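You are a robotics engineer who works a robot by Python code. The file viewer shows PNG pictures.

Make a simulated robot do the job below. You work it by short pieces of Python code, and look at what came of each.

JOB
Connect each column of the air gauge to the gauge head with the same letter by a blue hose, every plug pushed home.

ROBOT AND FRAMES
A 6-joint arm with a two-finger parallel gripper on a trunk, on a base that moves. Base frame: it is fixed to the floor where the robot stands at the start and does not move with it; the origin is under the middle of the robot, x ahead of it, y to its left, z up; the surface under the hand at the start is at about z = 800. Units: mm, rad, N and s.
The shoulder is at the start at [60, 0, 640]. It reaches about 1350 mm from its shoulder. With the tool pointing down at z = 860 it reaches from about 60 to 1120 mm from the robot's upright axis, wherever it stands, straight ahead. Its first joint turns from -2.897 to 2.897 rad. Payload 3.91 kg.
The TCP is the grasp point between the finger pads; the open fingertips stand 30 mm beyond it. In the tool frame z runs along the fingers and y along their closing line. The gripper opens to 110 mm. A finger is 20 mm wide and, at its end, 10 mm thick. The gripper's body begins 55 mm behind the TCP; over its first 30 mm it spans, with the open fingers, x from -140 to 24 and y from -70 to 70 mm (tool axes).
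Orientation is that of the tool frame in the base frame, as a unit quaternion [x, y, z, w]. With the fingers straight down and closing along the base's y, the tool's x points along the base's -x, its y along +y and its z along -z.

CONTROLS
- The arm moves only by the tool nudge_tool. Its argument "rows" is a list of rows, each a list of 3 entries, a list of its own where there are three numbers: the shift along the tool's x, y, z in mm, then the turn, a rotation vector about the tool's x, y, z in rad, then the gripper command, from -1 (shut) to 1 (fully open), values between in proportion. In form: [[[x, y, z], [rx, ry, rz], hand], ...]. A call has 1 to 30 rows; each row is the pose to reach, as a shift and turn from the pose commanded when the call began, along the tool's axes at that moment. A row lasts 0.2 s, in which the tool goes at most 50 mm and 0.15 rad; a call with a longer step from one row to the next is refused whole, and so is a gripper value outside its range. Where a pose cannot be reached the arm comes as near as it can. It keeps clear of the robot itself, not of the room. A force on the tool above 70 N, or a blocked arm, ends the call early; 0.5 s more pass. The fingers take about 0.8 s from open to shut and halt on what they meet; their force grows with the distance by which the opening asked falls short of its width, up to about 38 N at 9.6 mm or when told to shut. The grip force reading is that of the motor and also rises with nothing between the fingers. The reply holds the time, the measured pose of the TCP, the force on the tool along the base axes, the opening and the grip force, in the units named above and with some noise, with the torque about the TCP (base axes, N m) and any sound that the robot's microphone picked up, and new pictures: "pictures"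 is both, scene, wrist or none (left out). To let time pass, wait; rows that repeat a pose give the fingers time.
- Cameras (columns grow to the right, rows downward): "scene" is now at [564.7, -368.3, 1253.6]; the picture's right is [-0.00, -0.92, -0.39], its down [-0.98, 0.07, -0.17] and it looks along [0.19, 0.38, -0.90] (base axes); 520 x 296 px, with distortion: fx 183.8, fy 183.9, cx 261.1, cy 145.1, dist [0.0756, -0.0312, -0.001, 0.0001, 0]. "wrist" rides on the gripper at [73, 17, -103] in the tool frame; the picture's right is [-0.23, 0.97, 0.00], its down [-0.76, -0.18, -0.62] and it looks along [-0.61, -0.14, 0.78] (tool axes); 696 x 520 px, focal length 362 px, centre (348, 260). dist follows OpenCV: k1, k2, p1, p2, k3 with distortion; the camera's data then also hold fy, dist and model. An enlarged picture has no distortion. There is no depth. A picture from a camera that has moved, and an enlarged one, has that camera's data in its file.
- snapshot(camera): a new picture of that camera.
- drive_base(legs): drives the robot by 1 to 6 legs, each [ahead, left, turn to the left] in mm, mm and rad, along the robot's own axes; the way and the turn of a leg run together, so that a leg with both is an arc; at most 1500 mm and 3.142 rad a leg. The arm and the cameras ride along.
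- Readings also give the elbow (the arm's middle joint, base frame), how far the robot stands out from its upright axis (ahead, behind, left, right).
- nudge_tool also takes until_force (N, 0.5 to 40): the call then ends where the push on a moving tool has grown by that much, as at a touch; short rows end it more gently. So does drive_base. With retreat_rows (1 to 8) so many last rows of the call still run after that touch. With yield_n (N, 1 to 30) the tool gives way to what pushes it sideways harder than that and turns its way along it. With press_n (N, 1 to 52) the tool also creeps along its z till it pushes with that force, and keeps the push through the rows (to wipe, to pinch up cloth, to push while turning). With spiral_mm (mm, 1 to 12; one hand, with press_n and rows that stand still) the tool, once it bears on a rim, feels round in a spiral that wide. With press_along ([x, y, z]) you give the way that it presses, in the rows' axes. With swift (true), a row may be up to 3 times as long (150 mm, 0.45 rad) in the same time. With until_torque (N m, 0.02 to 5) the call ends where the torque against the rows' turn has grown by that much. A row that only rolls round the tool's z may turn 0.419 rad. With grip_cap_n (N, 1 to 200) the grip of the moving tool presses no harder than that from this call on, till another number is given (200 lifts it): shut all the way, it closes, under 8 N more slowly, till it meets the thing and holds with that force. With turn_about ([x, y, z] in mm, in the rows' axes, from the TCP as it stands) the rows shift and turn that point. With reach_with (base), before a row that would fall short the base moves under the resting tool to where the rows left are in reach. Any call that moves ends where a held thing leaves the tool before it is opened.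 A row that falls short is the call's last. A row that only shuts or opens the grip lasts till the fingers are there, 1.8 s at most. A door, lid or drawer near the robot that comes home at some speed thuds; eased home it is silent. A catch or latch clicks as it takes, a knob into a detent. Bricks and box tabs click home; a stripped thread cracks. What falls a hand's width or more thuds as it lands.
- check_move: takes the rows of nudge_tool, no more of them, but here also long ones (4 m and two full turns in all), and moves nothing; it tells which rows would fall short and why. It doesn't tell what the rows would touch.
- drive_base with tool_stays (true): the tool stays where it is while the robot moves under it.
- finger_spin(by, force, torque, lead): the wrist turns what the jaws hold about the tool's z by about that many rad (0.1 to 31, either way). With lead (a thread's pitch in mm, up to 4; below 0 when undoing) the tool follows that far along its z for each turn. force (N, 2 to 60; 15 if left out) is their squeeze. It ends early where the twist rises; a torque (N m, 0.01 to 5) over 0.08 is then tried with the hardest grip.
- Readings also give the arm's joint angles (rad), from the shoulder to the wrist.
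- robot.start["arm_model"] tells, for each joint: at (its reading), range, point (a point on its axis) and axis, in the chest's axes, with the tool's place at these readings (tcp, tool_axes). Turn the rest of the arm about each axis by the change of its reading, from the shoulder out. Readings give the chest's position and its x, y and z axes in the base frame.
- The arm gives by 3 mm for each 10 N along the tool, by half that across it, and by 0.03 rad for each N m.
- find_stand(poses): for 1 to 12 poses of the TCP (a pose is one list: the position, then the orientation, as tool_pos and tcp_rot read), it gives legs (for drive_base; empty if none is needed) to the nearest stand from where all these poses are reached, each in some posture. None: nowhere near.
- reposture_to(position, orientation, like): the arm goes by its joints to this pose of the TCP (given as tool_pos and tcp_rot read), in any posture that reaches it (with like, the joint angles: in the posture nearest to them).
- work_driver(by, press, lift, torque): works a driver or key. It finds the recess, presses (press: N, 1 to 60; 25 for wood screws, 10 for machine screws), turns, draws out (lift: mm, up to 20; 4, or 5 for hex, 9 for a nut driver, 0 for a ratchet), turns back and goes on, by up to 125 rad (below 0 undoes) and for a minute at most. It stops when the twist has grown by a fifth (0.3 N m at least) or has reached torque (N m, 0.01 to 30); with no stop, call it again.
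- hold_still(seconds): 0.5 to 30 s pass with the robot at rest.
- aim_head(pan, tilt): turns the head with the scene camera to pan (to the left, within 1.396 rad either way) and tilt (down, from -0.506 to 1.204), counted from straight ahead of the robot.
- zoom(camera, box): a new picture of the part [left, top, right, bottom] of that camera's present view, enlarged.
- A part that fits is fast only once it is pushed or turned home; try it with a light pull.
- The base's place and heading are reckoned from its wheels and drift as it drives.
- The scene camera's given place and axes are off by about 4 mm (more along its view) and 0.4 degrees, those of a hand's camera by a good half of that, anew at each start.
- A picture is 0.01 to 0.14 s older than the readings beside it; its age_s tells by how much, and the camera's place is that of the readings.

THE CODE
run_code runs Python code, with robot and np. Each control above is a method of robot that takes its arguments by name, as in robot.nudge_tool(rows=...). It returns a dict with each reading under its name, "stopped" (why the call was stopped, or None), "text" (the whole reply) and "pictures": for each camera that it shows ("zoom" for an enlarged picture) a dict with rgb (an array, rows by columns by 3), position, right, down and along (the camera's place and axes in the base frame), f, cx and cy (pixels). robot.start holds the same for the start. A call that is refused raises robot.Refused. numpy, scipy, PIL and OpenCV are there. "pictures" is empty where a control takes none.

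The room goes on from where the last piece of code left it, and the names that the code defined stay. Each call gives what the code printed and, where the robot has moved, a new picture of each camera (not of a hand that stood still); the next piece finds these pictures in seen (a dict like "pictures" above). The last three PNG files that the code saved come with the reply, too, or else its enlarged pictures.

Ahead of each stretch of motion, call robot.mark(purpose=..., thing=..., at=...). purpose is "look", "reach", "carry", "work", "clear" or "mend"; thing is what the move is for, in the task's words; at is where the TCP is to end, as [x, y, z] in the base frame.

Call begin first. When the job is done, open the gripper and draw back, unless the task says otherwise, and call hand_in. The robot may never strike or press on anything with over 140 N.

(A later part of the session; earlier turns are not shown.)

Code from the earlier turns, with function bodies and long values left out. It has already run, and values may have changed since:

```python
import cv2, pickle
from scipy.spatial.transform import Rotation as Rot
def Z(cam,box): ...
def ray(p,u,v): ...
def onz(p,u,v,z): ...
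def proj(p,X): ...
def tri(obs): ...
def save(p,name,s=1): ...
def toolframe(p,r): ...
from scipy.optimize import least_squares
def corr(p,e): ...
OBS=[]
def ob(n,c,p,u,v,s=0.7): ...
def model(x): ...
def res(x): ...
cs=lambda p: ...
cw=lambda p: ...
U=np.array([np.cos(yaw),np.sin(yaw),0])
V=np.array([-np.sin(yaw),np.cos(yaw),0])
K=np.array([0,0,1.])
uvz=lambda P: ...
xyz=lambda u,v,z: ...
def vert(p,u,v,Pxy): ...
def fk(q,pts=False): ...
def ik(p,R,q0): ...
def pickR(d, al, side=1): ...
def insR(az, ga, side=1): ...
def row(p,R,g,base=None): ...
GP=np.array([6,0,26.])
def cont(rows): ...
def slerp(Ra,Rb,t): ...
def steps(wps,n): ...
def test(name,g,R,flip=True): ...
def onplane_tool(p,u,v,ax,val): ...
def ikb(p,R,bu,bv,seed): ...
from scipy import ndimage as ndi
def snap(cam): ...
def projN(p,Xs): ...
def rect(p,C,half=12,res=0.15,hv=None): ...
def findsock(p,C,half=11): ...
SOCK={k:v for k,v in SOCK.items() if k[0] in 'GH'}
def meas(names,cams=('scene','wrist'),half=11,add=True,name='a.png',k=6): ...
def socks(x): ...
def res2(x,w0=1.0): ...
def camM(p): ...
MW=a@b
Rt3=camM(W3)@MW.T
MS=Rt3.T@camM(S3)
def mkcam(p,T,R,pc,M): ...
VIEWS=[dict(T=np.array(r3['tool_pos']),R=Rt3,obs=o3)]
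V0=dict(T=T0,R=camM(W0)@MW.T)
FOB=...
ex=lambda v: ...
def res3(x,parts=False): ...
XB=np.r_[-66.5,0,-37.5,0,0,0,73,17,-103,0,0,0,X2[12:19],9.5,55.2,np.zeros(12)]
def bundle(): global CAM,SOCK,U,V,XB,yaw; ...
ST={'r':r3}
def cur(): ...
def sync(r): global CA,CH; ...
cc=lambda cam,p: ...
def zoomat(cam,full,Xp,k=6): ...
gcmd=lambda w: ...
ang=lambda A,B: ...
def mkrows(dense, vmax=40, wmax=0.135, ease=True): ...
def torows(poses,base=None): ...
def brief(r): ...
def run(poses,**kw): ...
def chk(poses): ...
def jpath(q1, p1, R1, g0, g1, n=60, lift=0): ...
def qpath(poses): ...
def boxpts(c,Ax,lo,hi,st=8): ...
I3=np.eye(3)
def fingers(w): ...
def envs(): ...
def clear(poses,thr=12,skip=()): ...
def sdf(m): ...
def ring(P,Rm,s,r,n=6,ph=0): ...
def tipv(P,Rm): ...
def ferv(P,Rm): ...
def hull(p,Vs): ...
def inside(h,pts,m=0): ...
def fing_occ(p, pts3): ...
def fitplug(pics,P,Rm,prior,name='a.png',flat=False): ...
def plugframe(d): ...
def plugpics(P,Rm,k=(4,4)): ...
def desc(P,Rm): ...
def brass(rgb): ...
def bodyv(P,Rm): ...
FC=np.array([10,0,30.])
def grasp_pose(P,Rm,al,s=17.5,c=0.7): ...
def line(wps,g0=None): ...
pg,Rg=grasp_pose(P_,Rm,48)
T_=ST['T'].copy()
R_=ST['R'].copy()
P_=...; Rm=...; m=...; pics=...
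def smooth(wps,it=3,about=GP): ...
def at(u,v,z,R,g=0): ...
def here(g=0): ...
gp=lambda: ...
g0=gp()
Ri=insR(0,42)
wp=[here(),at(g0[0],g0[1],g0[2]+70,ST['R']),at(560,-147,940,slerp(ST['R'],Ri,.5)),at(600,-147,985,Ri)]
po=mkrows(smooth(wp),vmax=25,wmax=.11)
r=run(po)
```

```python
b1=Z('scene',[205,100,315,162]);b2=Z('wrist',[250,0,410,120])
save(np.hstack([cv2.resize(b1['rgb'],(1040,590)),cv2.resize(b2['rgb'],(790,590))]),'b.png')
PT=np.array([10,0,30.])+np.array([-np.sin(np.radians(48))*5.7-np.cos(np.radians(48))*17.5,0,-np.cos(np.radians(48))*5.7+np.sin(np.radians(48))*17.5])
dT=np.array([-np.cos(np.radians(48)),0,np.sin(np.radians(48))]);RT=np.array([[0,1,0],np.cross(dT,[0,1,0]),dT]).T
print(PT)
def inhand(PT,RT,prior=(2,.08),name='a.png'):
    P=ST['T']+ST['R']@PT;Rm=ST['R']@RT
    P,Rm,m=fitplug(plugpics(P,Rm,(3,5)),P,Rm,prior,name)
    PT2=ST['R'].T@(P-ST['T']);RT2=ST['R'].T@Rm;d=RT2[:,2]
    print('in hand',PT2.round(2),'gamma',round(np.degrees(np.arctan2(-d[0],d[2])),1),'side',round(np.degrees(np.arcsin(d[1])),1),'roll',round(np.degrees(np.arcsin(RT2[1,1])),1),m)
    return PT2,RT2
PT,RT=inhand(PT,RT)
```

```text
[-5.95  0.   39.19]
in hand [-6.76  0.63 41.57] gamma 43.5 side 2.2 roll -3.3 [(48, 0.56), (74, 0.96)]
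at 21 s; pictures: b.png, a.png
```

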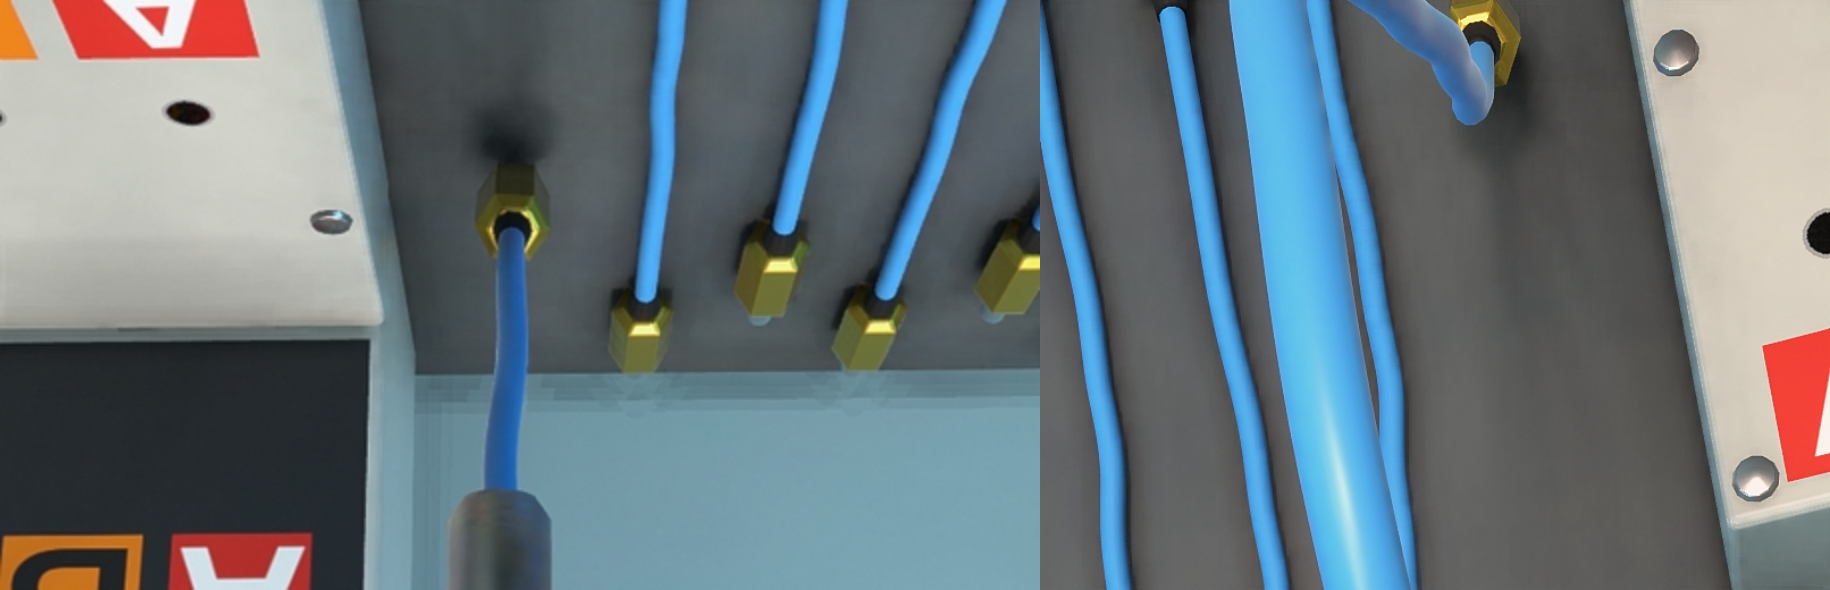

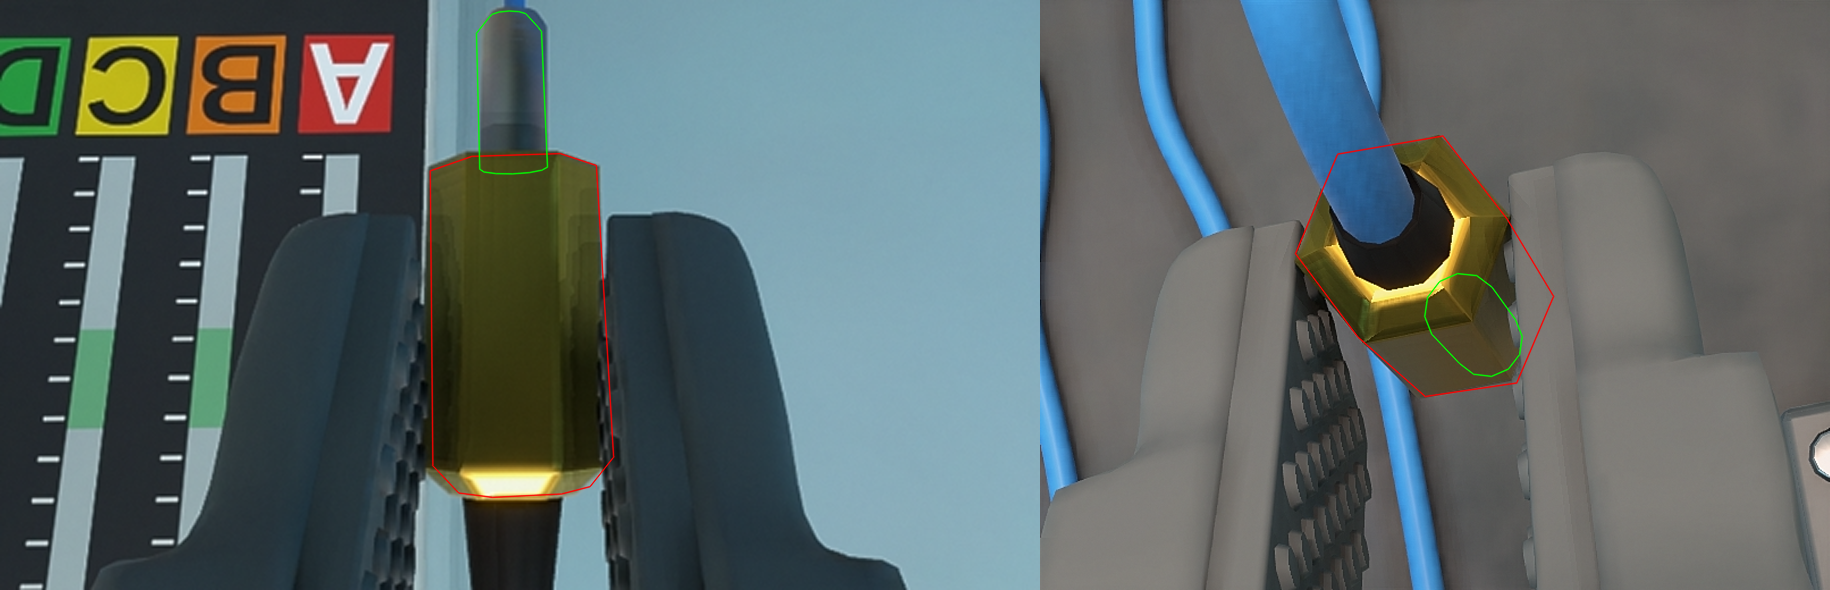

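```python
B1,B2=cc('scene',b1),cc('wrist',b2)
Xr,e=tri([(B1,256,114),(B2,(1478-1040)/1.135,42/1.135)]);print(uvz(Xr),e)
d=np.cos(.5)*U-np.sin(.5)*K;Rf=plugframe(d);Pf=Xr+32*d
Pf,Rf,m=fitplug(plugpics(Pf,Rf,(6,6)),Pf,Rf,(6,.5));desc(Pf,Rf);print(m,'tip',uvz(Pf+14*Rf[:,2]))
Wf=cc('wrist',snap('wrist'));Sf=cc('scene',snap('scene'))
v0=gp()[1]
def onv(p,u,v,v0):
    o,d=ray(p,u,v);return uvz(o+d*(v0-o@V)/(d@V)).round(0)
print([onv(Wf,u,v,v0) for u,v in [(339,186),(324,150),(312,100),(303,50),(296,0)]])
print('cam',uvz(Wf['position']),uvz(Sf['position']),'grasp',gp())
print('panel top',onv(Sf,28,283,-493),onv(Sf,236,282,-176))
o4=meas(['GA','GB','GC','GD','GE','GF','HC','HA','HD','HB','HG','HE'],cams=('wrist',),name='b.png')
```

```text
[ 805.88 -148.6   825.75] [0.41922635691589494, 0.41922635691589155]
plug front [ 832.31 -148.35  811.08] az 3.0 pitch -27.5 roll 4.2
[(32, 0.66)] tip [ 844.7  -147.71  804.61]
[array([ 600., -147., 1003.]), array([ 606., -147., 1022.]), array([ 619., -147., 1028.]), array([ 633., -147., 1029.]), array([ 651., -147., 1026.])]
cam [ 564.79 -163.88 1124.99] [ 501.35 -145.15  985.19] grasp [ 599.   -146.82  986.14]
panel top [ 832. -493. 1073.] [ 762. -176. 1054.]
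w GA [ 1.1 -0.1] 34.6 3.45 | w GB [1.1 0.1] 30.8 3.45 | w GC [1.1 0.1] 33.1 3.45 | w GD [1.1 0.1] 33.1 3.45 | w HC [1.4 0.1] 19.2 4.05 | w HA [1.3 0.1] 21.6 3.45 | w HD [1.3 0.1] 29.4 3.45 | w HB [1.2 0.2] 29.3 3.45 | w HG [1.3 0.1] 28.7 3.45 | w HE [1.2 0.2] 26.5 3.45 |
at 21 s; pictures: a.png, b.png
```

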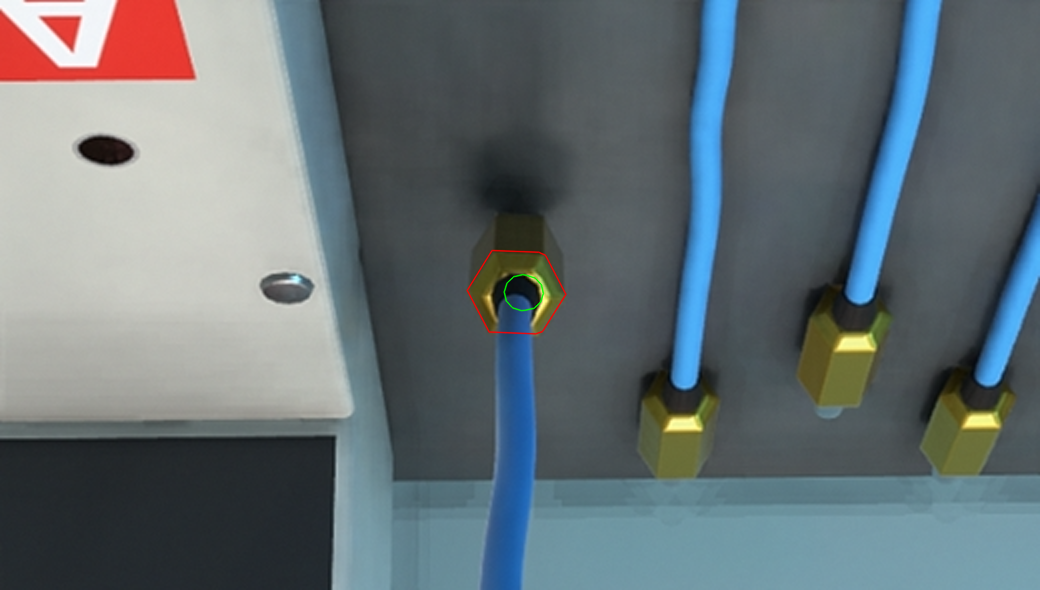

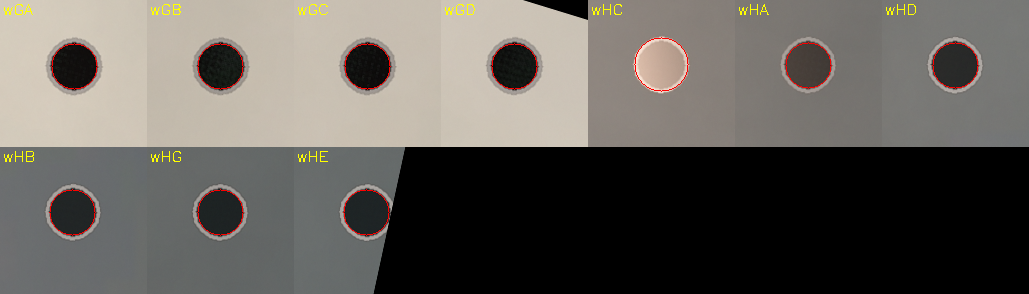

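```python
o4+=meas(['G'+k for k in 'ABCDEFGH'],cams=('scene',),name='b.png')
VIEWS.append(dict(T=ST['T'].copy(),R=ST['R'].copy(),obs=o4));bundle()
Ri=insR(0,43)
po=mkrows(smooth([here(),at(595,-147,1068,Ri)]),vmax=18);chk(po)
r=run(po)
```

```text
s GA [-2.9 -0.3] 26.4 3.45 | s GB [-2.9  0. ] 25.5 3.45 | s GC [-2.9  0.3] 26.3 3.45 | s GD [-2.8  0.5] 23.7 3.45 | s GE [-2.8  0.8] 23.7 3.45 | s GF [-2.7  0.9] 23.6 3.45 | s GG [-2.8  1.4] 23.1 3.45 | s GH [-2.8  1.7] 20.3 3.45 | 
x [-66.2356, -1.9287, -38.4487, 0.0055, -0.0029, 0.0055, 73.9002, 16.747, -100.6782, 0.002, -0.004, 0.0029, 692.7776, -442.3158, 529.1224, -417.8802, 833.0807, -0.1473, 34.0877, 9.4269, 55.1749, 0.4343, 0.7158, -0.1427, -0.0002, 0.0008, 0.0016, -2.1184, -2.322, -0.8503, -2.0864, -1.8424, -0.9475]
sd [0.376, 0.212, 0.346, 0.002, 0.001, 0.001, 0.406, 0.248, 0.629, 0.001, 0.001, 0.001, 1.677, 1.756, 1.449, 1.654, 1.974, 0.002, 0.176, 0.111, 0.253]
rms [1.3  0.31 0.62 0.85]
view 0 [-0.1  0.3  0.6] [-1.7 -2.  -0.3]
view 1 [ 0.1 -0.3 -0.5] [ 0.  -0.9  0.2]
GA [ 750.2  -199.49  833.08] GJ [ 750.2  -472.19  833.08] HC [ 584.73 -199.34  833.08]
7 rows: every row is in reach
uvz [ 573.4 -145.2 1082.4] F [-0.2  0.7 -1.2] M [0.03 0.02 0.04] w 13.5 gf 38.0 q [0.932, -0.234, 0.0, 1.878, 0.667, 1.093, 2.018] so [502.0, 305.0, 305.0, 435.0] stop None
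   >> joints allow a turn about the tool's z of: [0.873, -4.887]
at 23 s; pictures: scene, wrist, b.png
```

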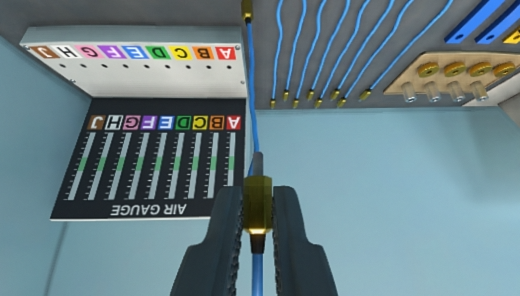

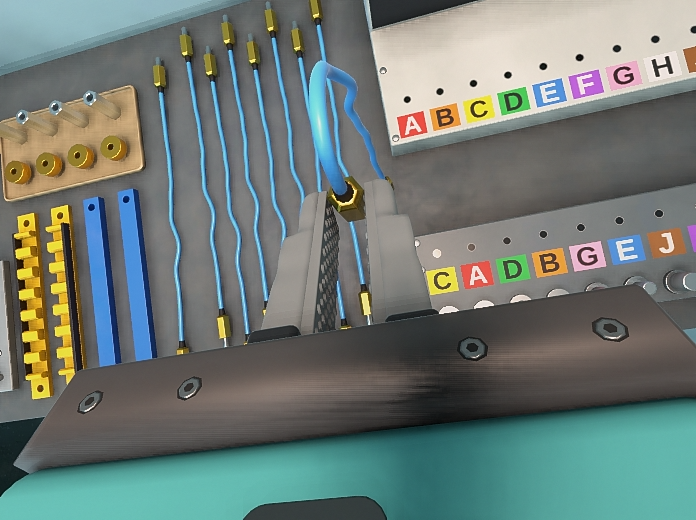

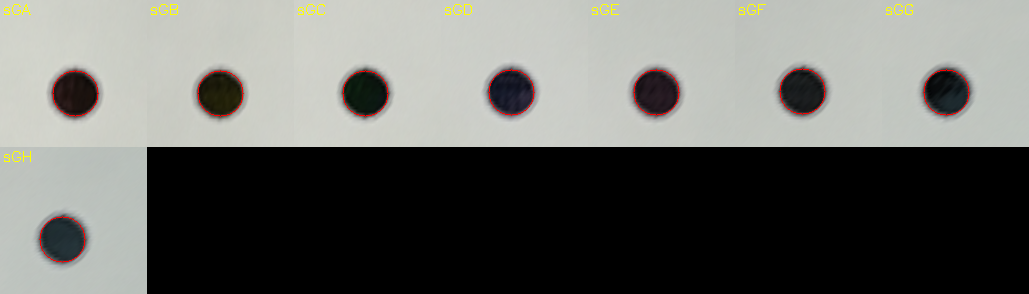

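```python
OFF=np.array([0,-26.2,90.5])
print(Rot.from_matrix(MS.T@ST['R'].T@camM(snap('scene'))).as_rotvec().round(4).tolist(),ST['r']['head pan, tilt'])
def scam(p,T,R,Rgiven,ps,e):
    M=Rgiven.T@camM(p);return mkcam(p,T,R,ps+(M-MS)@OFF,M@ex(e))
def res3(x,parts=False):
    ps,pw,Mw=x[0:3],x[6:9],MW@ex(x[9:12]);P=socks(x[12:19]);out=[];per=[]
    def cam(c,p,T,R,Rg): return scam(p,T,R,Rg,ps,x[3:6]) if c=='s' else mkcam(p,T,R,pw,Mw)
    for c,p,u,v,sx,sy in FOB:
        out+=list((proj(cam(c,p,np.zeros(3),I3,Rt3),[sx*x[19],sy*x[20],29.7])-[u,v])/3)
    per.append(np.sqrt(np.mean(np.square(out))))
    e=x[21:27];T=V0['T']+e[:3];R=ex(e[3:])@V0['R'];out+=list(e[:3]/[8,8,2])+list(e[3:]/[.002,.002,.01]);o=[]
    for n,c,p,u,v,s in OBS:
        if n[0]=='f': continue
        if c=='w': cm=mkcam(p,T,R,pw,Mw)
        else:
            j=0 if p['position'][0]>540 else 1
            cm=mkcam(p,T,R,V0['R'].T@(p['position']-V0['T'])+x[27+3*j:30+3*j],V0['R'].T@camM(p)@ex(x[3:6]))
        o+=list((proj(cm,P[n])-[u,v])/s)
    out+=o+list(x[27:33]/3.5);per.append(np.sqrt(np.mean(np.square(o))))
    for i,vw in enumerate(VIEWS):
        e=x[33+6*i:39+6*i];T=vw['T']+e[:3];R=ex(e[3:])@vw['R'];out+=list(e[:3]/2)+list(e[3:]/.002);o=[]
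        for n,c,p,u,v,s in vw['obs']:
            o+=list((proj(cam(c,p,T,R,vw['R']),P[n])-[u,v])/s)
        out+=o;per.append(np.sqrt(np.mean(np.square(o))))
    out+=list((ps-[-66.5,0,-37.5])/4)+list(x[3:6]/.007)+list((pw-[73,17,-103])/2.5)+list(x[9:12]/.004)+[(x[19]-9.5)/.3,(x[20]-55.2)/.3]
    return per if parts else np.array(out)
def cc(cam,p): return scam(p,ST['T'],ST['R'],ST['R'],XB[0:3],XB[3:6]) if cam=='scene' else mkcam(p,ST['T'],ST['R'],*CAM['wrist'])
bundle()
PT,RT=inhand(PT,RT)
c1=Z('scene',[200,0,300,57]);c2=Z('wrist',[320,130,440,220])
save(np.hstack([cv2.resize(c1['rgb'],(1040,590)),cv2.resize(c2['rgb'],(790,590))]),'b.png')
```

```text
[-0.0011, 0.002, 0.0011] [0.0, 0.471]
x [-66.5112, -1.9112, -38.7029, 0.0053, -0.0039, 0.0053, 73.7014, 16.4504, -100.2412, 0.0027, -0.0031, 0.0022, 692.8927, -442.0066, 529.3346, -417.7253, 832.7562, -0.1468, 34.0761, 9.4337, 55.1714, 0.746, 0.7245, -0.0326, -0.0003, 0.0009, 0.0019, -1.9879, -2.5646, -0.3373, -2.0985, -2.1091, -0.4311]
sd [0.378, 0.213, 0.347, 0.002, 0.001, 0.001, 0.405, 0.247, 0.627, 0.001, 0.001, 0.001, 1.678, 1.756, 1.449, 1.654, 1.976, 0.002, 0.176, 0.111, 0.253]
rms [0.68 0.23 0.45 0.54]
view 0 [-0.   0.1  0.9] [-1.1 -2.  -0.3]
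view 1 [-0.  -0.1 -0.9] [-0.4 -0.5  0.2]
GA [ 750.09 -199.6   832.76] GJ [ 750.09 -472.21  832.76] HC [ 584.74 -199.51  832.76]
in hand [-6.57  0.13 41.4 ] gamma 42.9 side 0.6 roll -2.8 [(48, 0.83), (73, 1.0)]
at 23 s; pictures: a.png, b.png
```

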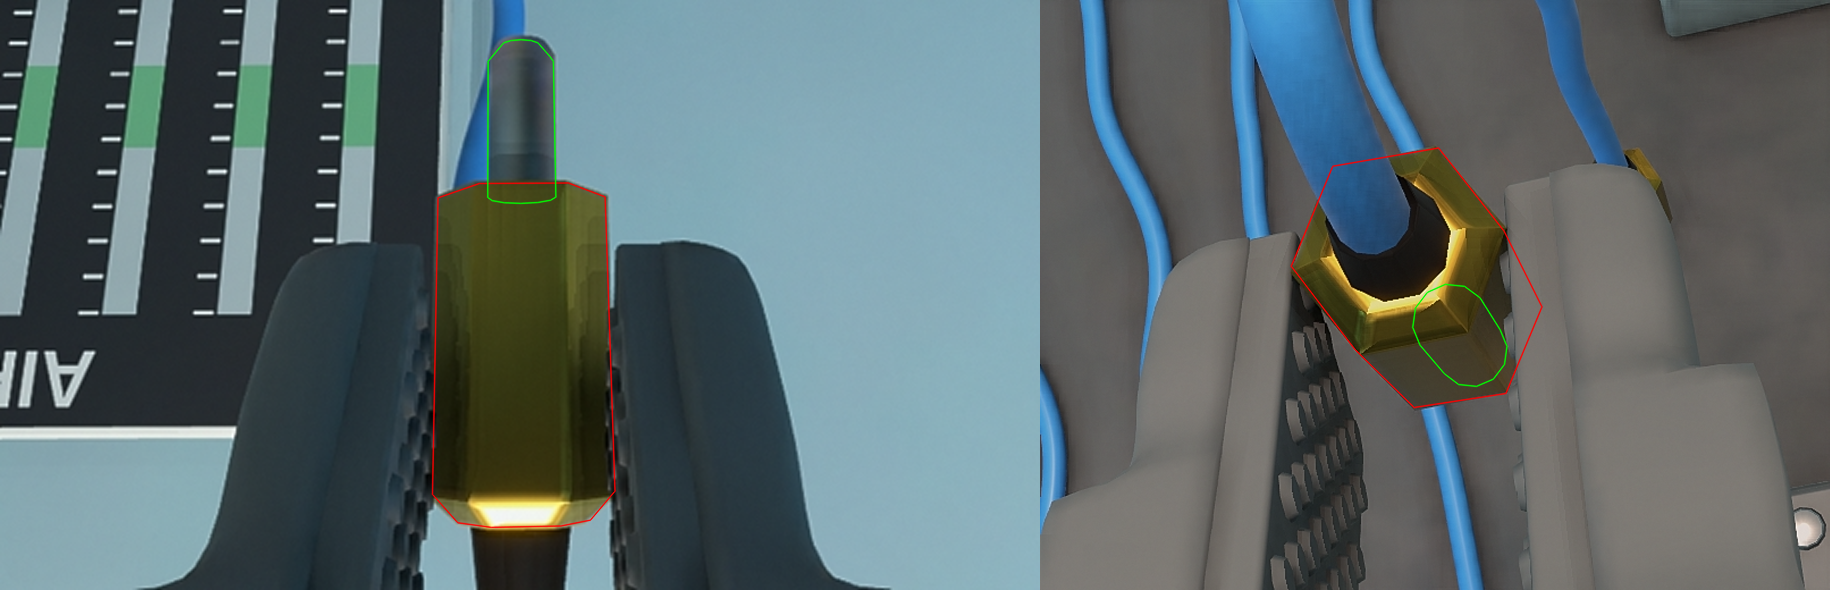

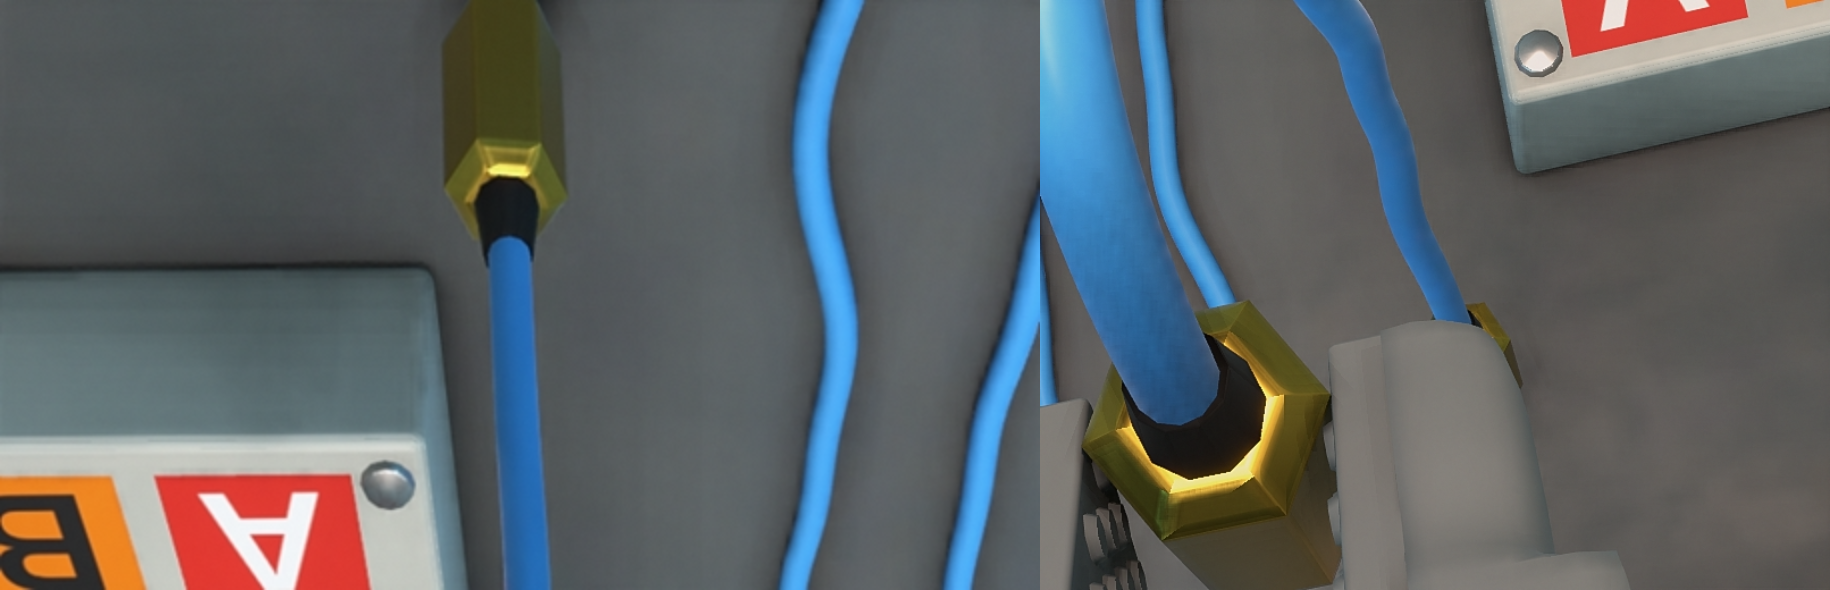

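```python
fz=Z('scene',[215,165,302,214]);F=cc('scene',fz)
w=ST['r']['grip_width']
print([ (proj(F,ST['T']+ST['R']@[-9.5,s*(w/2+1.5),29.7])*2).round(1) for s in (1,-1)])
save(fz,'a.png',2)
print(toolframe(fz,ST['r']),toolframe(snap('wrist'),ST['r']))
print('at pick',[(proj(pics[0],T_+[0,0,0]+R_@[-9.5,0,29.7])).round(1)])
C1,C2=cc('scene',c1),cc('wrist',c2)
Xr,e=tri([(C1,254,118),(C2,(1452-1040)/1.135,325/1.135)]);print(uvz(Xr),e)
```

```text
[array([297.6, 282.3]), array([717.6, 280.4])]
(array([-65.83,   1.22, -38.1 ]), array([-0., -1., -0.]), array([ 0.89, -0.  , -0.46]), array([ 0.46, -0.  ,  0.89])) (array([  73.01,   18.79, -104.76]), array([-0.23,  0.97,  0.  ]), array([-0.76, -0.18, -0.62]), array([-0.61, -0.14,  0.78]))
at pick [array([256.2, 106.1])]
[ 669.45 -158.34  838.12] [0.4563335637415786, 0.4563335637416185]
at 23 s; pictures: a.png
```

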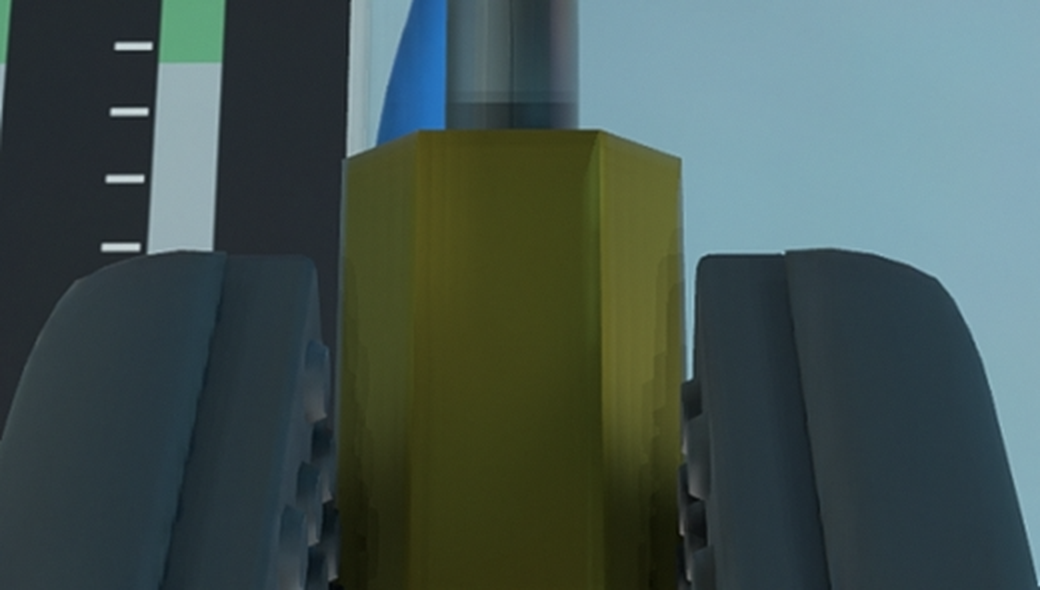

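```python
def scam(p,T,R,dt,ps,e):
    M=MS@ex([dt,0,0]);return mkcam(p,T,R,ps+(M-MS)@OFF,M@ex(e))
def headfix(show=False):
    w=ST['r']['grip_width'];full=snap('scene')
    f0=scam(full,np.zeros(3),I3,0,XB[0:3],XB[3:6]);c=proj(f0,[-9.5,0,29.7])
    bw=max(87,(w+30)*2.3);z=Z('scene',[c[0]-bw/2,c[1]-bw*296/520/2,c[0]+bw/2,c[1]+bw*296/520/2])
    g=cv2.GaussianBlur(z['rgb'].astype(np.float32),(0,0),0.8);gy=np.linalg.norm(np.gradient(g,axis=0),axis=2)
    ds=np.arange(-0.012,0.012,0.0002);sc=[]
    pts=np.array([[-9.5,s*(w/2+o),29.75] for s in (1,-1) for o in np.arange(2.0,4.3,.25)])
    for d in ds:
        uv=projN(scam(z,np.zeros(3),I3,d,XB[0:3],XB[3:6]),pts);sc.append(np.sqrt(ndi.map_coordinates(gy,[uv[:,1],uv[:,0]],order=1)).mean())
    ST['dt']=float(ds[np.argmax(sc)])
    if show: print('dt',ST['dt'],max(sc),np.median(sc))
    return ST['dt']
headfix(True)
VIEWS[0]['dt']=0;VIEWS[1]['dt']=ST['dt']
def res3(x,parts=False):
    ps,pw,Mw=x[0:3],x[6:9],MW@ex(x[9:12]);P=socks(x[12:19]);out=[];per=[]
    def cam(c,p,T,R,dt): return scam(p,T,R,dt,ps,x[3:6]) if c=='s' else mkcam(p,T,R,pw,Mw)
    for c,p,u,v,sx,sy in FOB:
        out+=list((proj(cam(c,p,np.zeros(3),I3,0),[sx*x[19],sy*x[20],29.7])-[u,v])/3)
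    per.append(np.sqrt(np.mean(np.square(out))))
    e=x[21:27];T=V0['T']+e[:3];R=ex(e[3:])@V0['R'];out+=list(e[:3]/[8,8,2])+list(e[3:]/[.002,.002,.01]);o=[]
    for n,c,p,u,v,s in OBS:
        if n[0]=='f': continue
        if c=='w': cm=mkcam(p,T,R,pw,Mw)
        else:
            j=0 if p['position'][0]>540 else 1
            cm=mkcam(p,T,R,V0['R'].T@(p['position']-V0['T'])+x[27+3*j:30+3*j],V0['R'].T@camM(p)@ex(x[3:6]))
        o+=list((proj(cm,P[n])-[u,v])/s/2)
    out+=o+list(x[27:33]/3.5);per.append(np.sqrt(np.mean(np.square(o))))
    for i,vw in enumerate(VIEWS):
        e=x[33+6*i:39+6*i];T=vw['T']+e[:3];R=ex(e[3:])@vw['R'];out+=list(e[:3]/2)+list(e[3:]/.002);o=[]
        for n,c,p,u,v,s in vw['obs']:
            o+=list((proj(cam(c,p,T,R,vw['dt']),P[n])-[u,v])/s)
        out+=o;per.append(np.sqrt(np.mean(np.square(o))))
    out+=list((ps-[-66.5,0,-37.5])/4)+list(x[3:6]/.007)+list((pw-[73,17,-103])/2.5)+list(x[9:12]/.004)+[(x[19]-9.5)/.3,(x[20]-55.2)/.3]
    return per if parts else np.array(out)
def cc(cam,p): return scam(p,ST['T'],ST['R'],ST['dt'],XB[0:3],XB[3:6]) if cam=='scene' else mkcam(p,ST['T'],ST['R'],*CAM['wrist'])
bundle();headfix(True);VIEWS[1]['dt']=ST['dt']
o5=meas(['G'+k for k in 'ABCDEFGH'],cams=('scene',),name='b.png')+meas(['G'+k for k in 'ABCDEFGH']+['H'+k for k in 'CADBGE'],cams=('wrist',),name='c.png')
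VIEWS.append(dict(T=ST['T'].copy(),R=ST['R'].copy(),obs=o5,dt=ST['dt']));bundle();headfix(True)
PT,RT=inhand(PT,RT)
```

```text
dt -0.007199999999999988 4.8600907 0.6241994
x [-67.3064, -1.7272, -38.4342, -0.0023, -0.0026, 0.006, 74.1315, 16.3791, -100.5657, 0.0014, -0.0022, 0.0006, 688.4052, -437.4913, 528.205, -414.0964, 841.4289, -0.1454, 33.3747, 9.4852, 55.3367, 2.5392, 3.5909, -1.6362, 0.0003, 0.0002, 0.0015, -1.0653, -2.3098, -2.0274, -2.502, -1.3624, -2.3045]
sd [0.397, 0.242, 0.348, 0.002, 0.001, 0.001, 0.412, 0.257, 0.631, 0.001, 0.001, 0.001, 1.692, 1.758, 1.455, 1.659, 2.001, 0.002, 0.178, 0.112, 0.254]
rms [0.59 0.16 0.46 0.5 ]
view 0 [ 1.1 -0.2  0.2] [ 0.2  0.3 -0.3]
view 1 [-1.2  0.   1.4] [ 0.3 -0.2  0.2]
GA [ 744.54 -199.62  841.43] GJ [ 744.54 -466.62  841.43] HC [ 582.64 -199.68  841.43]
dt -0.007599999999999989 4.972419 0.64643496
s GA [1.4 1.4] 27.7 3.45 | s GB [1.4 1.4] 26.1 3.45 | s GC [1.3 1.5] 26.6 3.45 | s GD [1.6 1.5] 27.6 3.45 | s GE [1.4 1.7] 25.9 3.45 | s GF [1.6 1.7] 24.8 3.45 | s GG [1.4 2. ] 25.0 3.45 | s GH [1.4 2.1] 23.4 3.45 | 
w GA [0.7 1.4] 34.3 3.45 | w GB [0.7 1.4] 31.5 3.45 | w GC [0.7 1.4] 31.9 3.45 | w GD [0.7 1.5] 31.9 3.45 | w GE [0.7 1.5] 32.1 3.45 | w GF [0.7 1.7] 35.3 3.45 | w GG [0.7 1.7] 29.1 3.45 | w GH [0.7 1.9] 28.1 3.45 | w HC [1.  1.4] 22.0 4.05 | w HA [1.  1.5] 20.9 3.45 | w HD [1.  1.5] 26.8 3.45 | w HB [1.  1.5] 31.0 3.45 | w HG [1.  1.7] 29.2 3.45 | w HE [1.  1.7] 32.7 3.45 | 
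x [-66.9445, -2.1309, -38.5295, 0.001, -0.0051, 0.0065, 74.0737, 16.2767, -100.6782, 0.0021, -0.0013, 0.0012, 689.1495, -437.9797, 528.3792, -414.4239, 839.6147, -0.1462, 33.5196, 9.4686, 55.3079, 2.255, 2.8482, -1.4135, 0.0001, 0.0007, 0.0022, -0.5807, -2.8115, -1.8851, -1.7818, -1.5831, -2.0378]
sd [0.382, 0.22, 0.343, 0.002, 0.001, 0.001, 0.399, 0.23, 0.622, 0.001, 0.001, 0.001, 1.434, 1.552, 1.203, 1.451, 1.766, 0.002, 0.172, 0.111, 0.252]
rms [0.8  0.12 0.54 0.69 0.55]
view 0 [ 1.1 -0.2  0.8] [ 0.4  1.1 -0.7]
view 1 [-0.9  0.5  0.6] [ 0.6 -0.1  0.8]
view 2 [-0.3 -0.5 -0. ] [-0.5  1.9 -0.3]
GA [ 745.6  -198.84  839.61] GJ [ 745.6  -466.99  839.61] HC [ 583.11 -198.95  839.61]
dt -0.007599999999999989 5.110718 0.6329891
in hand [-5.95  0.35 40.3 ] gamma 42.6 side 0.8 roll -2.7 [(45, 0.8), (81, 1.0)]
at 23 s; pictures: b.png, c.png, a.png
```

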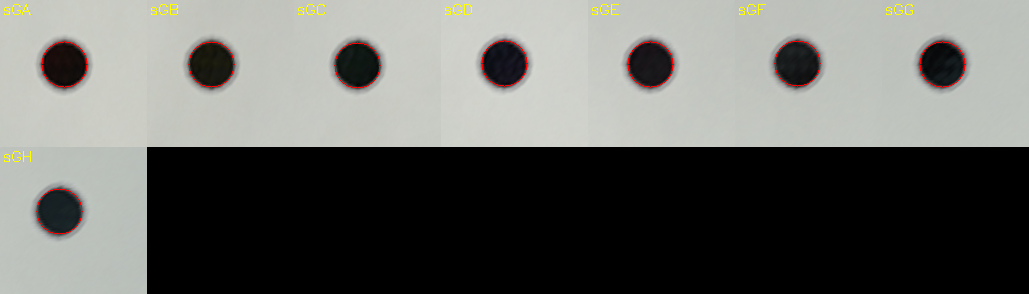

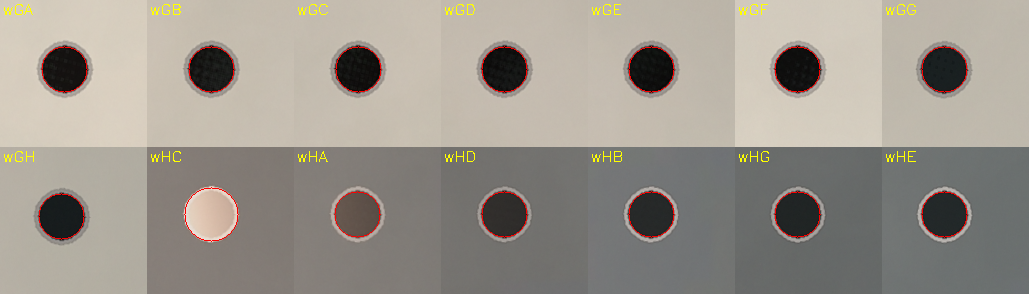

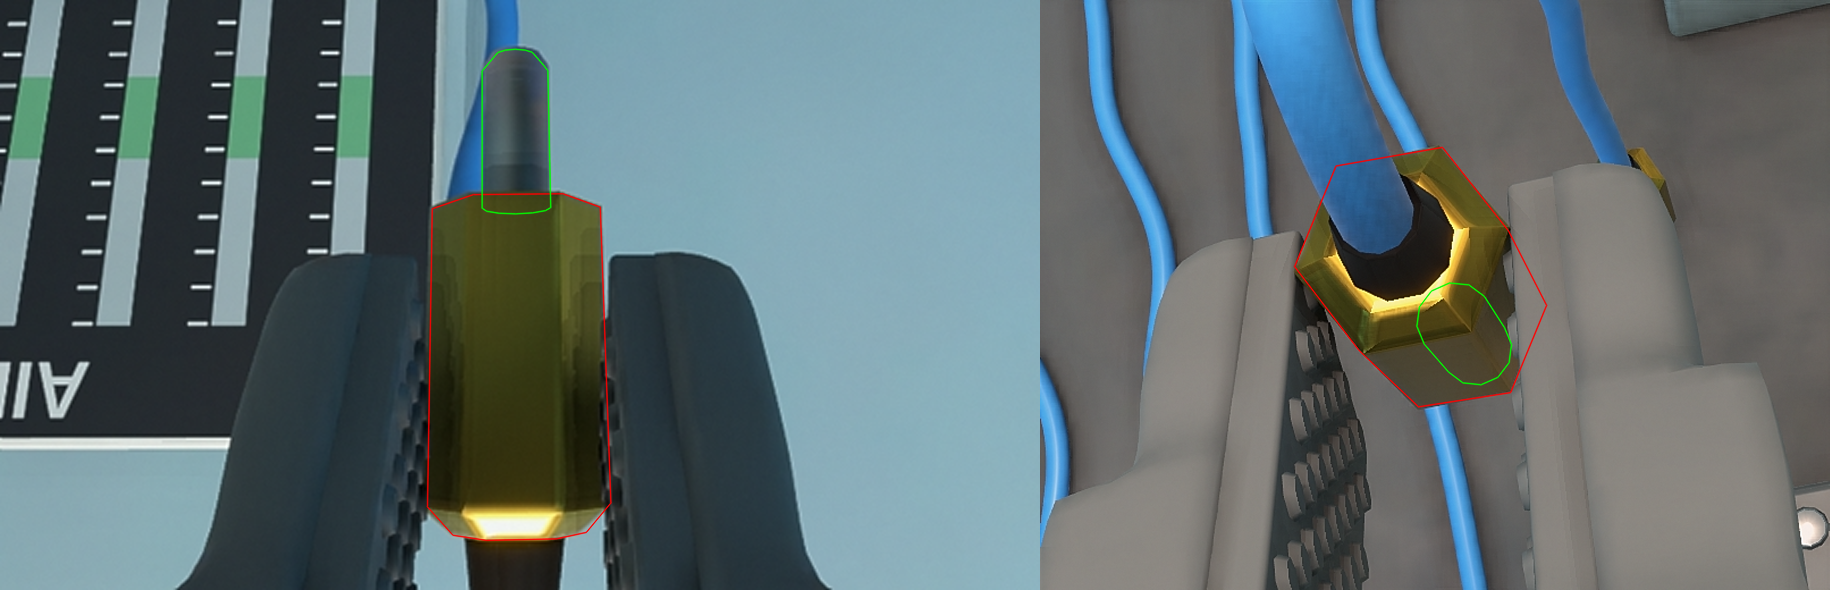

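```python
ZT=800.
def align(a,b):
    v=np.cross(a,b);s=np.linalg.norm(v);return I3 if s<1e-9 else ex(v/s*np.arctan2(s,a@b))
def ins_pose(S,az,h,PT,RT):
    # h: height of the plug's front face over the block
    d=RT[:,2];R=insR(az,np.degrees(np.arctan2(-d[0],d[2])));R=align(R@d,-K)@R
    return S+K*h-R@PT,R
ph,Rh=ins_pose(SOCK['GH'],0,24,PT,RT)
g0=gp()
wp=[here(),at(612,-250,1055,Rh),at(640,-390,975,Rh),at(690,-433,925,Rh),(ph+[0,0,18],Rh,0),(ph,Rh,0)]
po=mkrows(smooth(wp),vmax=22,wmax=.11);clear(po+[(ph-[0,0,24],Rh,13.5)],15);chk(po)
r=run(po);headfix(True)
```

```text
clearance: {'head-hblock': (12.5, 21), 'fing-gbase': (4.6, 21)}
21 rows: every row is in reach
uvz [ 721.5 -437.1  897. ] F [-0.5 -0.1  0.1] M [-0.01 -0.    0.  ] w 13.5 gf 37.4 q [1.0, 0.344, 0.0, 1.548, 0.777, 0.951, 1.78] so [650.0, 305.0, 305.0, 721.0] stop None
   >> joints allow a turn about the tool's z of: [1.222, -4.712]
dt -0.007599999999999989 4.9866624 0.6845852
at 28 s; pictures: scene, wrist, 202_zoom.png
```

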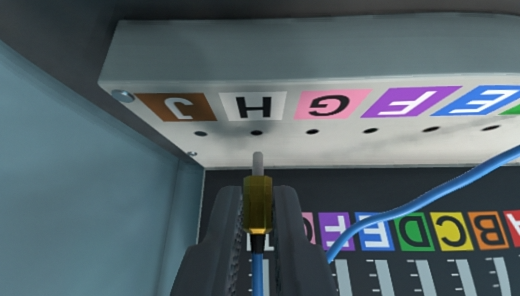

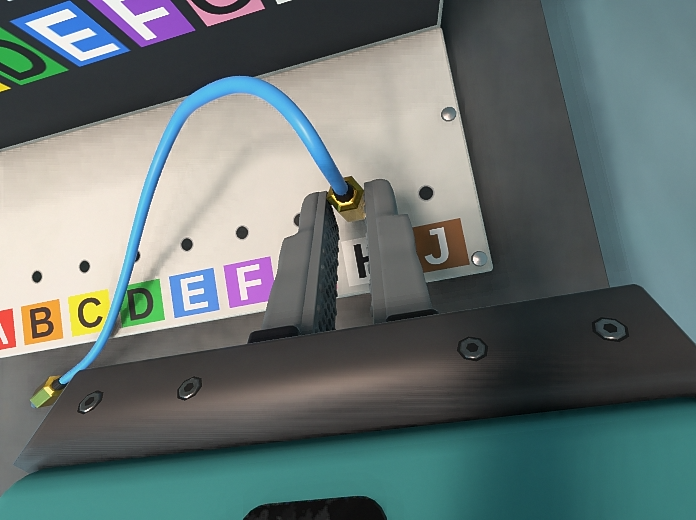

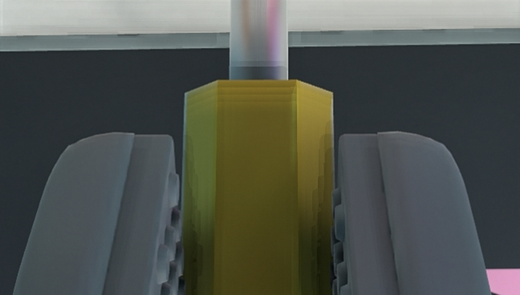

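```python
def locate(target,ns,nw,add=False):
    ims=[];obs=[]
    for cam,names in (('scene',ns),('wrist',nw)):
        full=snap(cam)
        for n in names:
            z=zoomat(cam,full,SOCK[n],5)
            if z is None: continue
            c=cc(cam,z)
            if fing_occ(c,SOCK[n]+np.array([[0,0,0],[4,0,0],[-4,0,0],[0,4,0],[0,-4,0.]])).any(): continue
            Xp,s,rad,im=findsock(c,SOCK[n],11);u,v=proj(c,Xp)
            cv2.putText(im,cam[0]+n+' %d'%s,(2,14),0,.5,(255,255,0),1);ims.append(im)
            if s>9: obs.append((n,cam,c,u,v,z))
    if ims:
        while len(ims)%7: ims.append(ims[0]*0)
        save(np.vstack([np.hstack(ims[i:i+7]) for i in range(0,len(ims),7)]),'b.png')
    S=SOCK[target]
    def f(x):
        o=[]
        for n,cam,c,u,v,z in obs:
            Xs=S+ex(x[3:])@(SOCK[n]-S)+x[:3];o+=list((proj(c,Xs)-[u,v])*np.linalg.norm(Xs-c['position'])/c['f']/0.15)
        return np.r_[o,x[:3]/3,x[3:]/.003]
    s=least_squares(f,np.zeros(6),loss='soft_l1',x_scale=[1,1,1,.003,.003,.003])
    print('socket offset',uvz(s.x[:3]).round(2),(s.x[3:]*1000).round(1),'res mm',(s.fun[:-6]*.15).round(2))
    if add: VIEWS.append(dict(T=ST['T'].copy(),R=ST['R'].copy(),dt=ST['dt'],obs=[(n,cam[0],{k:x for k,x in z.items() if k!='rgb'},u,v,1.2) for n,cam,c,u,v,z in obs]))
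    return S+s.x[:3]
Sx=locate('GH',['GJ','GH','GG','GF'],['GJ','GF','GE','GC'],add=True)
bundle();headfix()
Sx=locate('GH',['GJ','GH','GG','GF'],['GJ','GF','GE','GC'])
PT,RT=inhand(PT,RT)
tip=lambda: ST['T']+ST['R']@(PT+14*RT[:,2])
print('tip-socket',uvz(tip()-Sx),'axis',uvz(ST['R']@RT[:,2]).round(3))
```

```text
socket offset [ 4.04 -4.41 -4.5 ] [ 9.5 -0.4  1.9] res mm [ 0.56 -0.03  0.13  0.25 -0.36  0.54 -0.12  0.38  0.23  0.12  0.11 -0.02  0.02 -0.02]
x [-66.6225, -2.3588, -38.7364, 0.005, -0.0065, 0.0064, 74.3537, 16.133, -101.4715, 0.0027, -0.0001, 0.0017, 691.4419, -440.6079, 528.8717, -416.8084, 835.662, -0.146, 33.9036, 9.4768, 55.4281, 1.4443, 0.0852, -0.7071, -0.0001, 0.0011, 0.0034, -0.8045, -2.6097, -1.9471, -1.3188, -1.5559, -1.9424]
sd [0.307, 0.193, 0.291, 0.001, 0.001, 0.001, 0.338, 0.205, 0.499, 0.001, 0.001, 0.001, 1.123, 1.118, 1.034, 1.074, 1.248, 0.002, 0.127, 0.109, 0.21]
rms [1.24 0.18 0.62 0.61 0.48 0.64]
view 0 [ 0.9 -0.7  1.5] [-0.6  1.1 -0.7]
view 1 [ 0.   0.1 -1. ] [1.2 0.7 1.2]
view 2 [ 0.4 -0.8 -0.7] [0.2 2.2 0.6]
view 3 [-1.4  1.4  0.9] [-2.1  0.4 -1. ]
GA [ 748.18 -199.72  835.66] GJ [ 748.18 -470.95  835.66] HC [ 583.88 -199.82  835.66]
socket offset [ 1.53 -1.01 -0.95] [-0.1  0.   0.3] res mm [ 0.22  0.05  0.08  0.04  0.11  0.04 -0.11 -0.04  0.08  0.06  0.15  0.08  0.16 -0.07 -0.09  0.01]
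in hand [-6.23  0.12 40.21] gamma 43.5 side 0.5 roll -2.9 [(45, 0.98), (81, 0.96)]
tip-socket [-5.92  0.93 14.48] axis [-0.02  0.   -1.  ]
at 28 s; pictures: b.png, a.png
```

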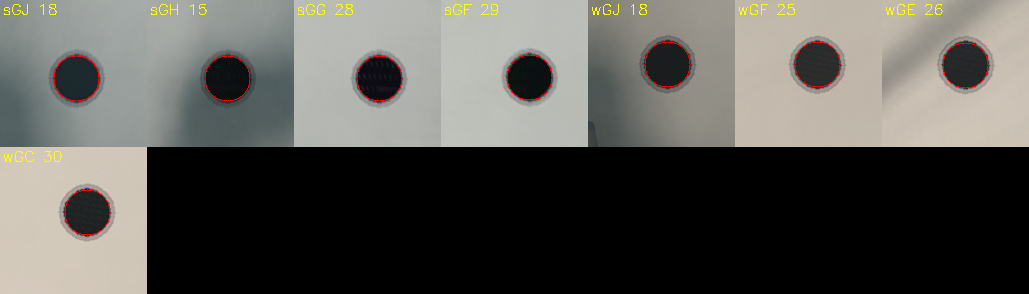

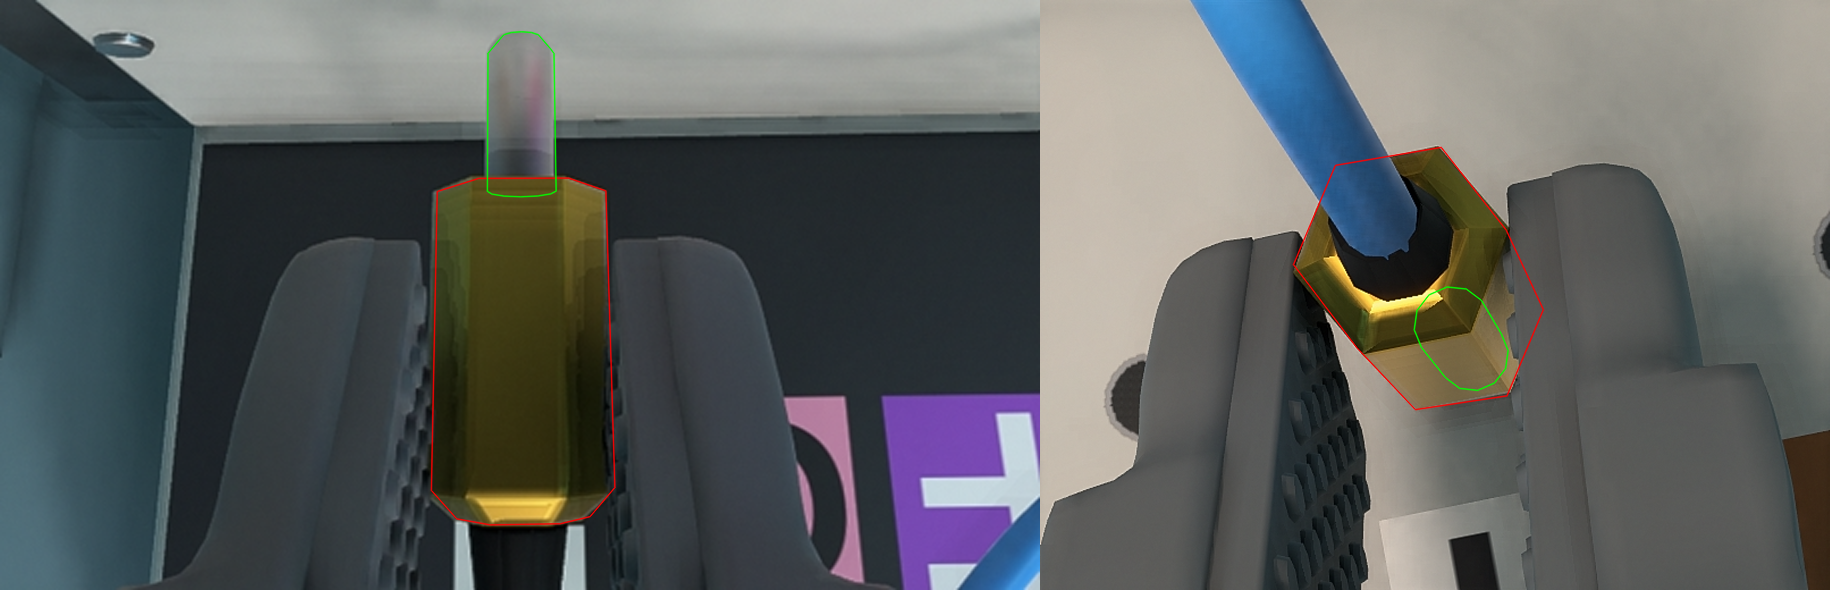

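```python
ph,Rh=ins_pose(Sx,0,16,PT,RT)
po=mkrows(line([(ph,Rh,0)],0),vmax=6);r=run(po);headfix()
Sx=locate('GH',['GJ','GH','GG','GF'],['GJ','GF','GE','GC'])
PT,RT=inhand(PT,RT)
print('tip-socket',uvz(tip()-Sx),'axis',uvz(ST['R']@RT[:,2]).round(3).tolist())
```

```text
uvz [ 726.  -438.2  885.3] F [-0.2 -0.5 -0.5] M [-0.04  0.04  0.04] w 13.5 gf 38.1 q [0.998, 0.356, 0.0, 1.557, 0.805, 0.939, 1.749] so [655.0, 305.0, 305.0, 723.0] stop None
   >> joints allow a turn about the tool's z of: [1.222, -4.712]
socket offset [ 0.93 -0.51 -0.25] [ 0.6 -0.1 -0.3] res mm [ 0.38  0.02  0.21  0.04  0.06  0.07 -0.08 -0.    0.11  0.07  0.22  0.    0.09  0.01 -0.04  0.01]
in hand [-6.24  0.17 40.25] gamma 43.5 side 0.6 roll -2.9 [(45, 0.98), (81, 0.95)]
tip-socket [-0.06 -0.33  2.36] axis [-0.002, 0.001, -1.0]
at 29 s; pictures: scene, wrist, b.png, a.png
```

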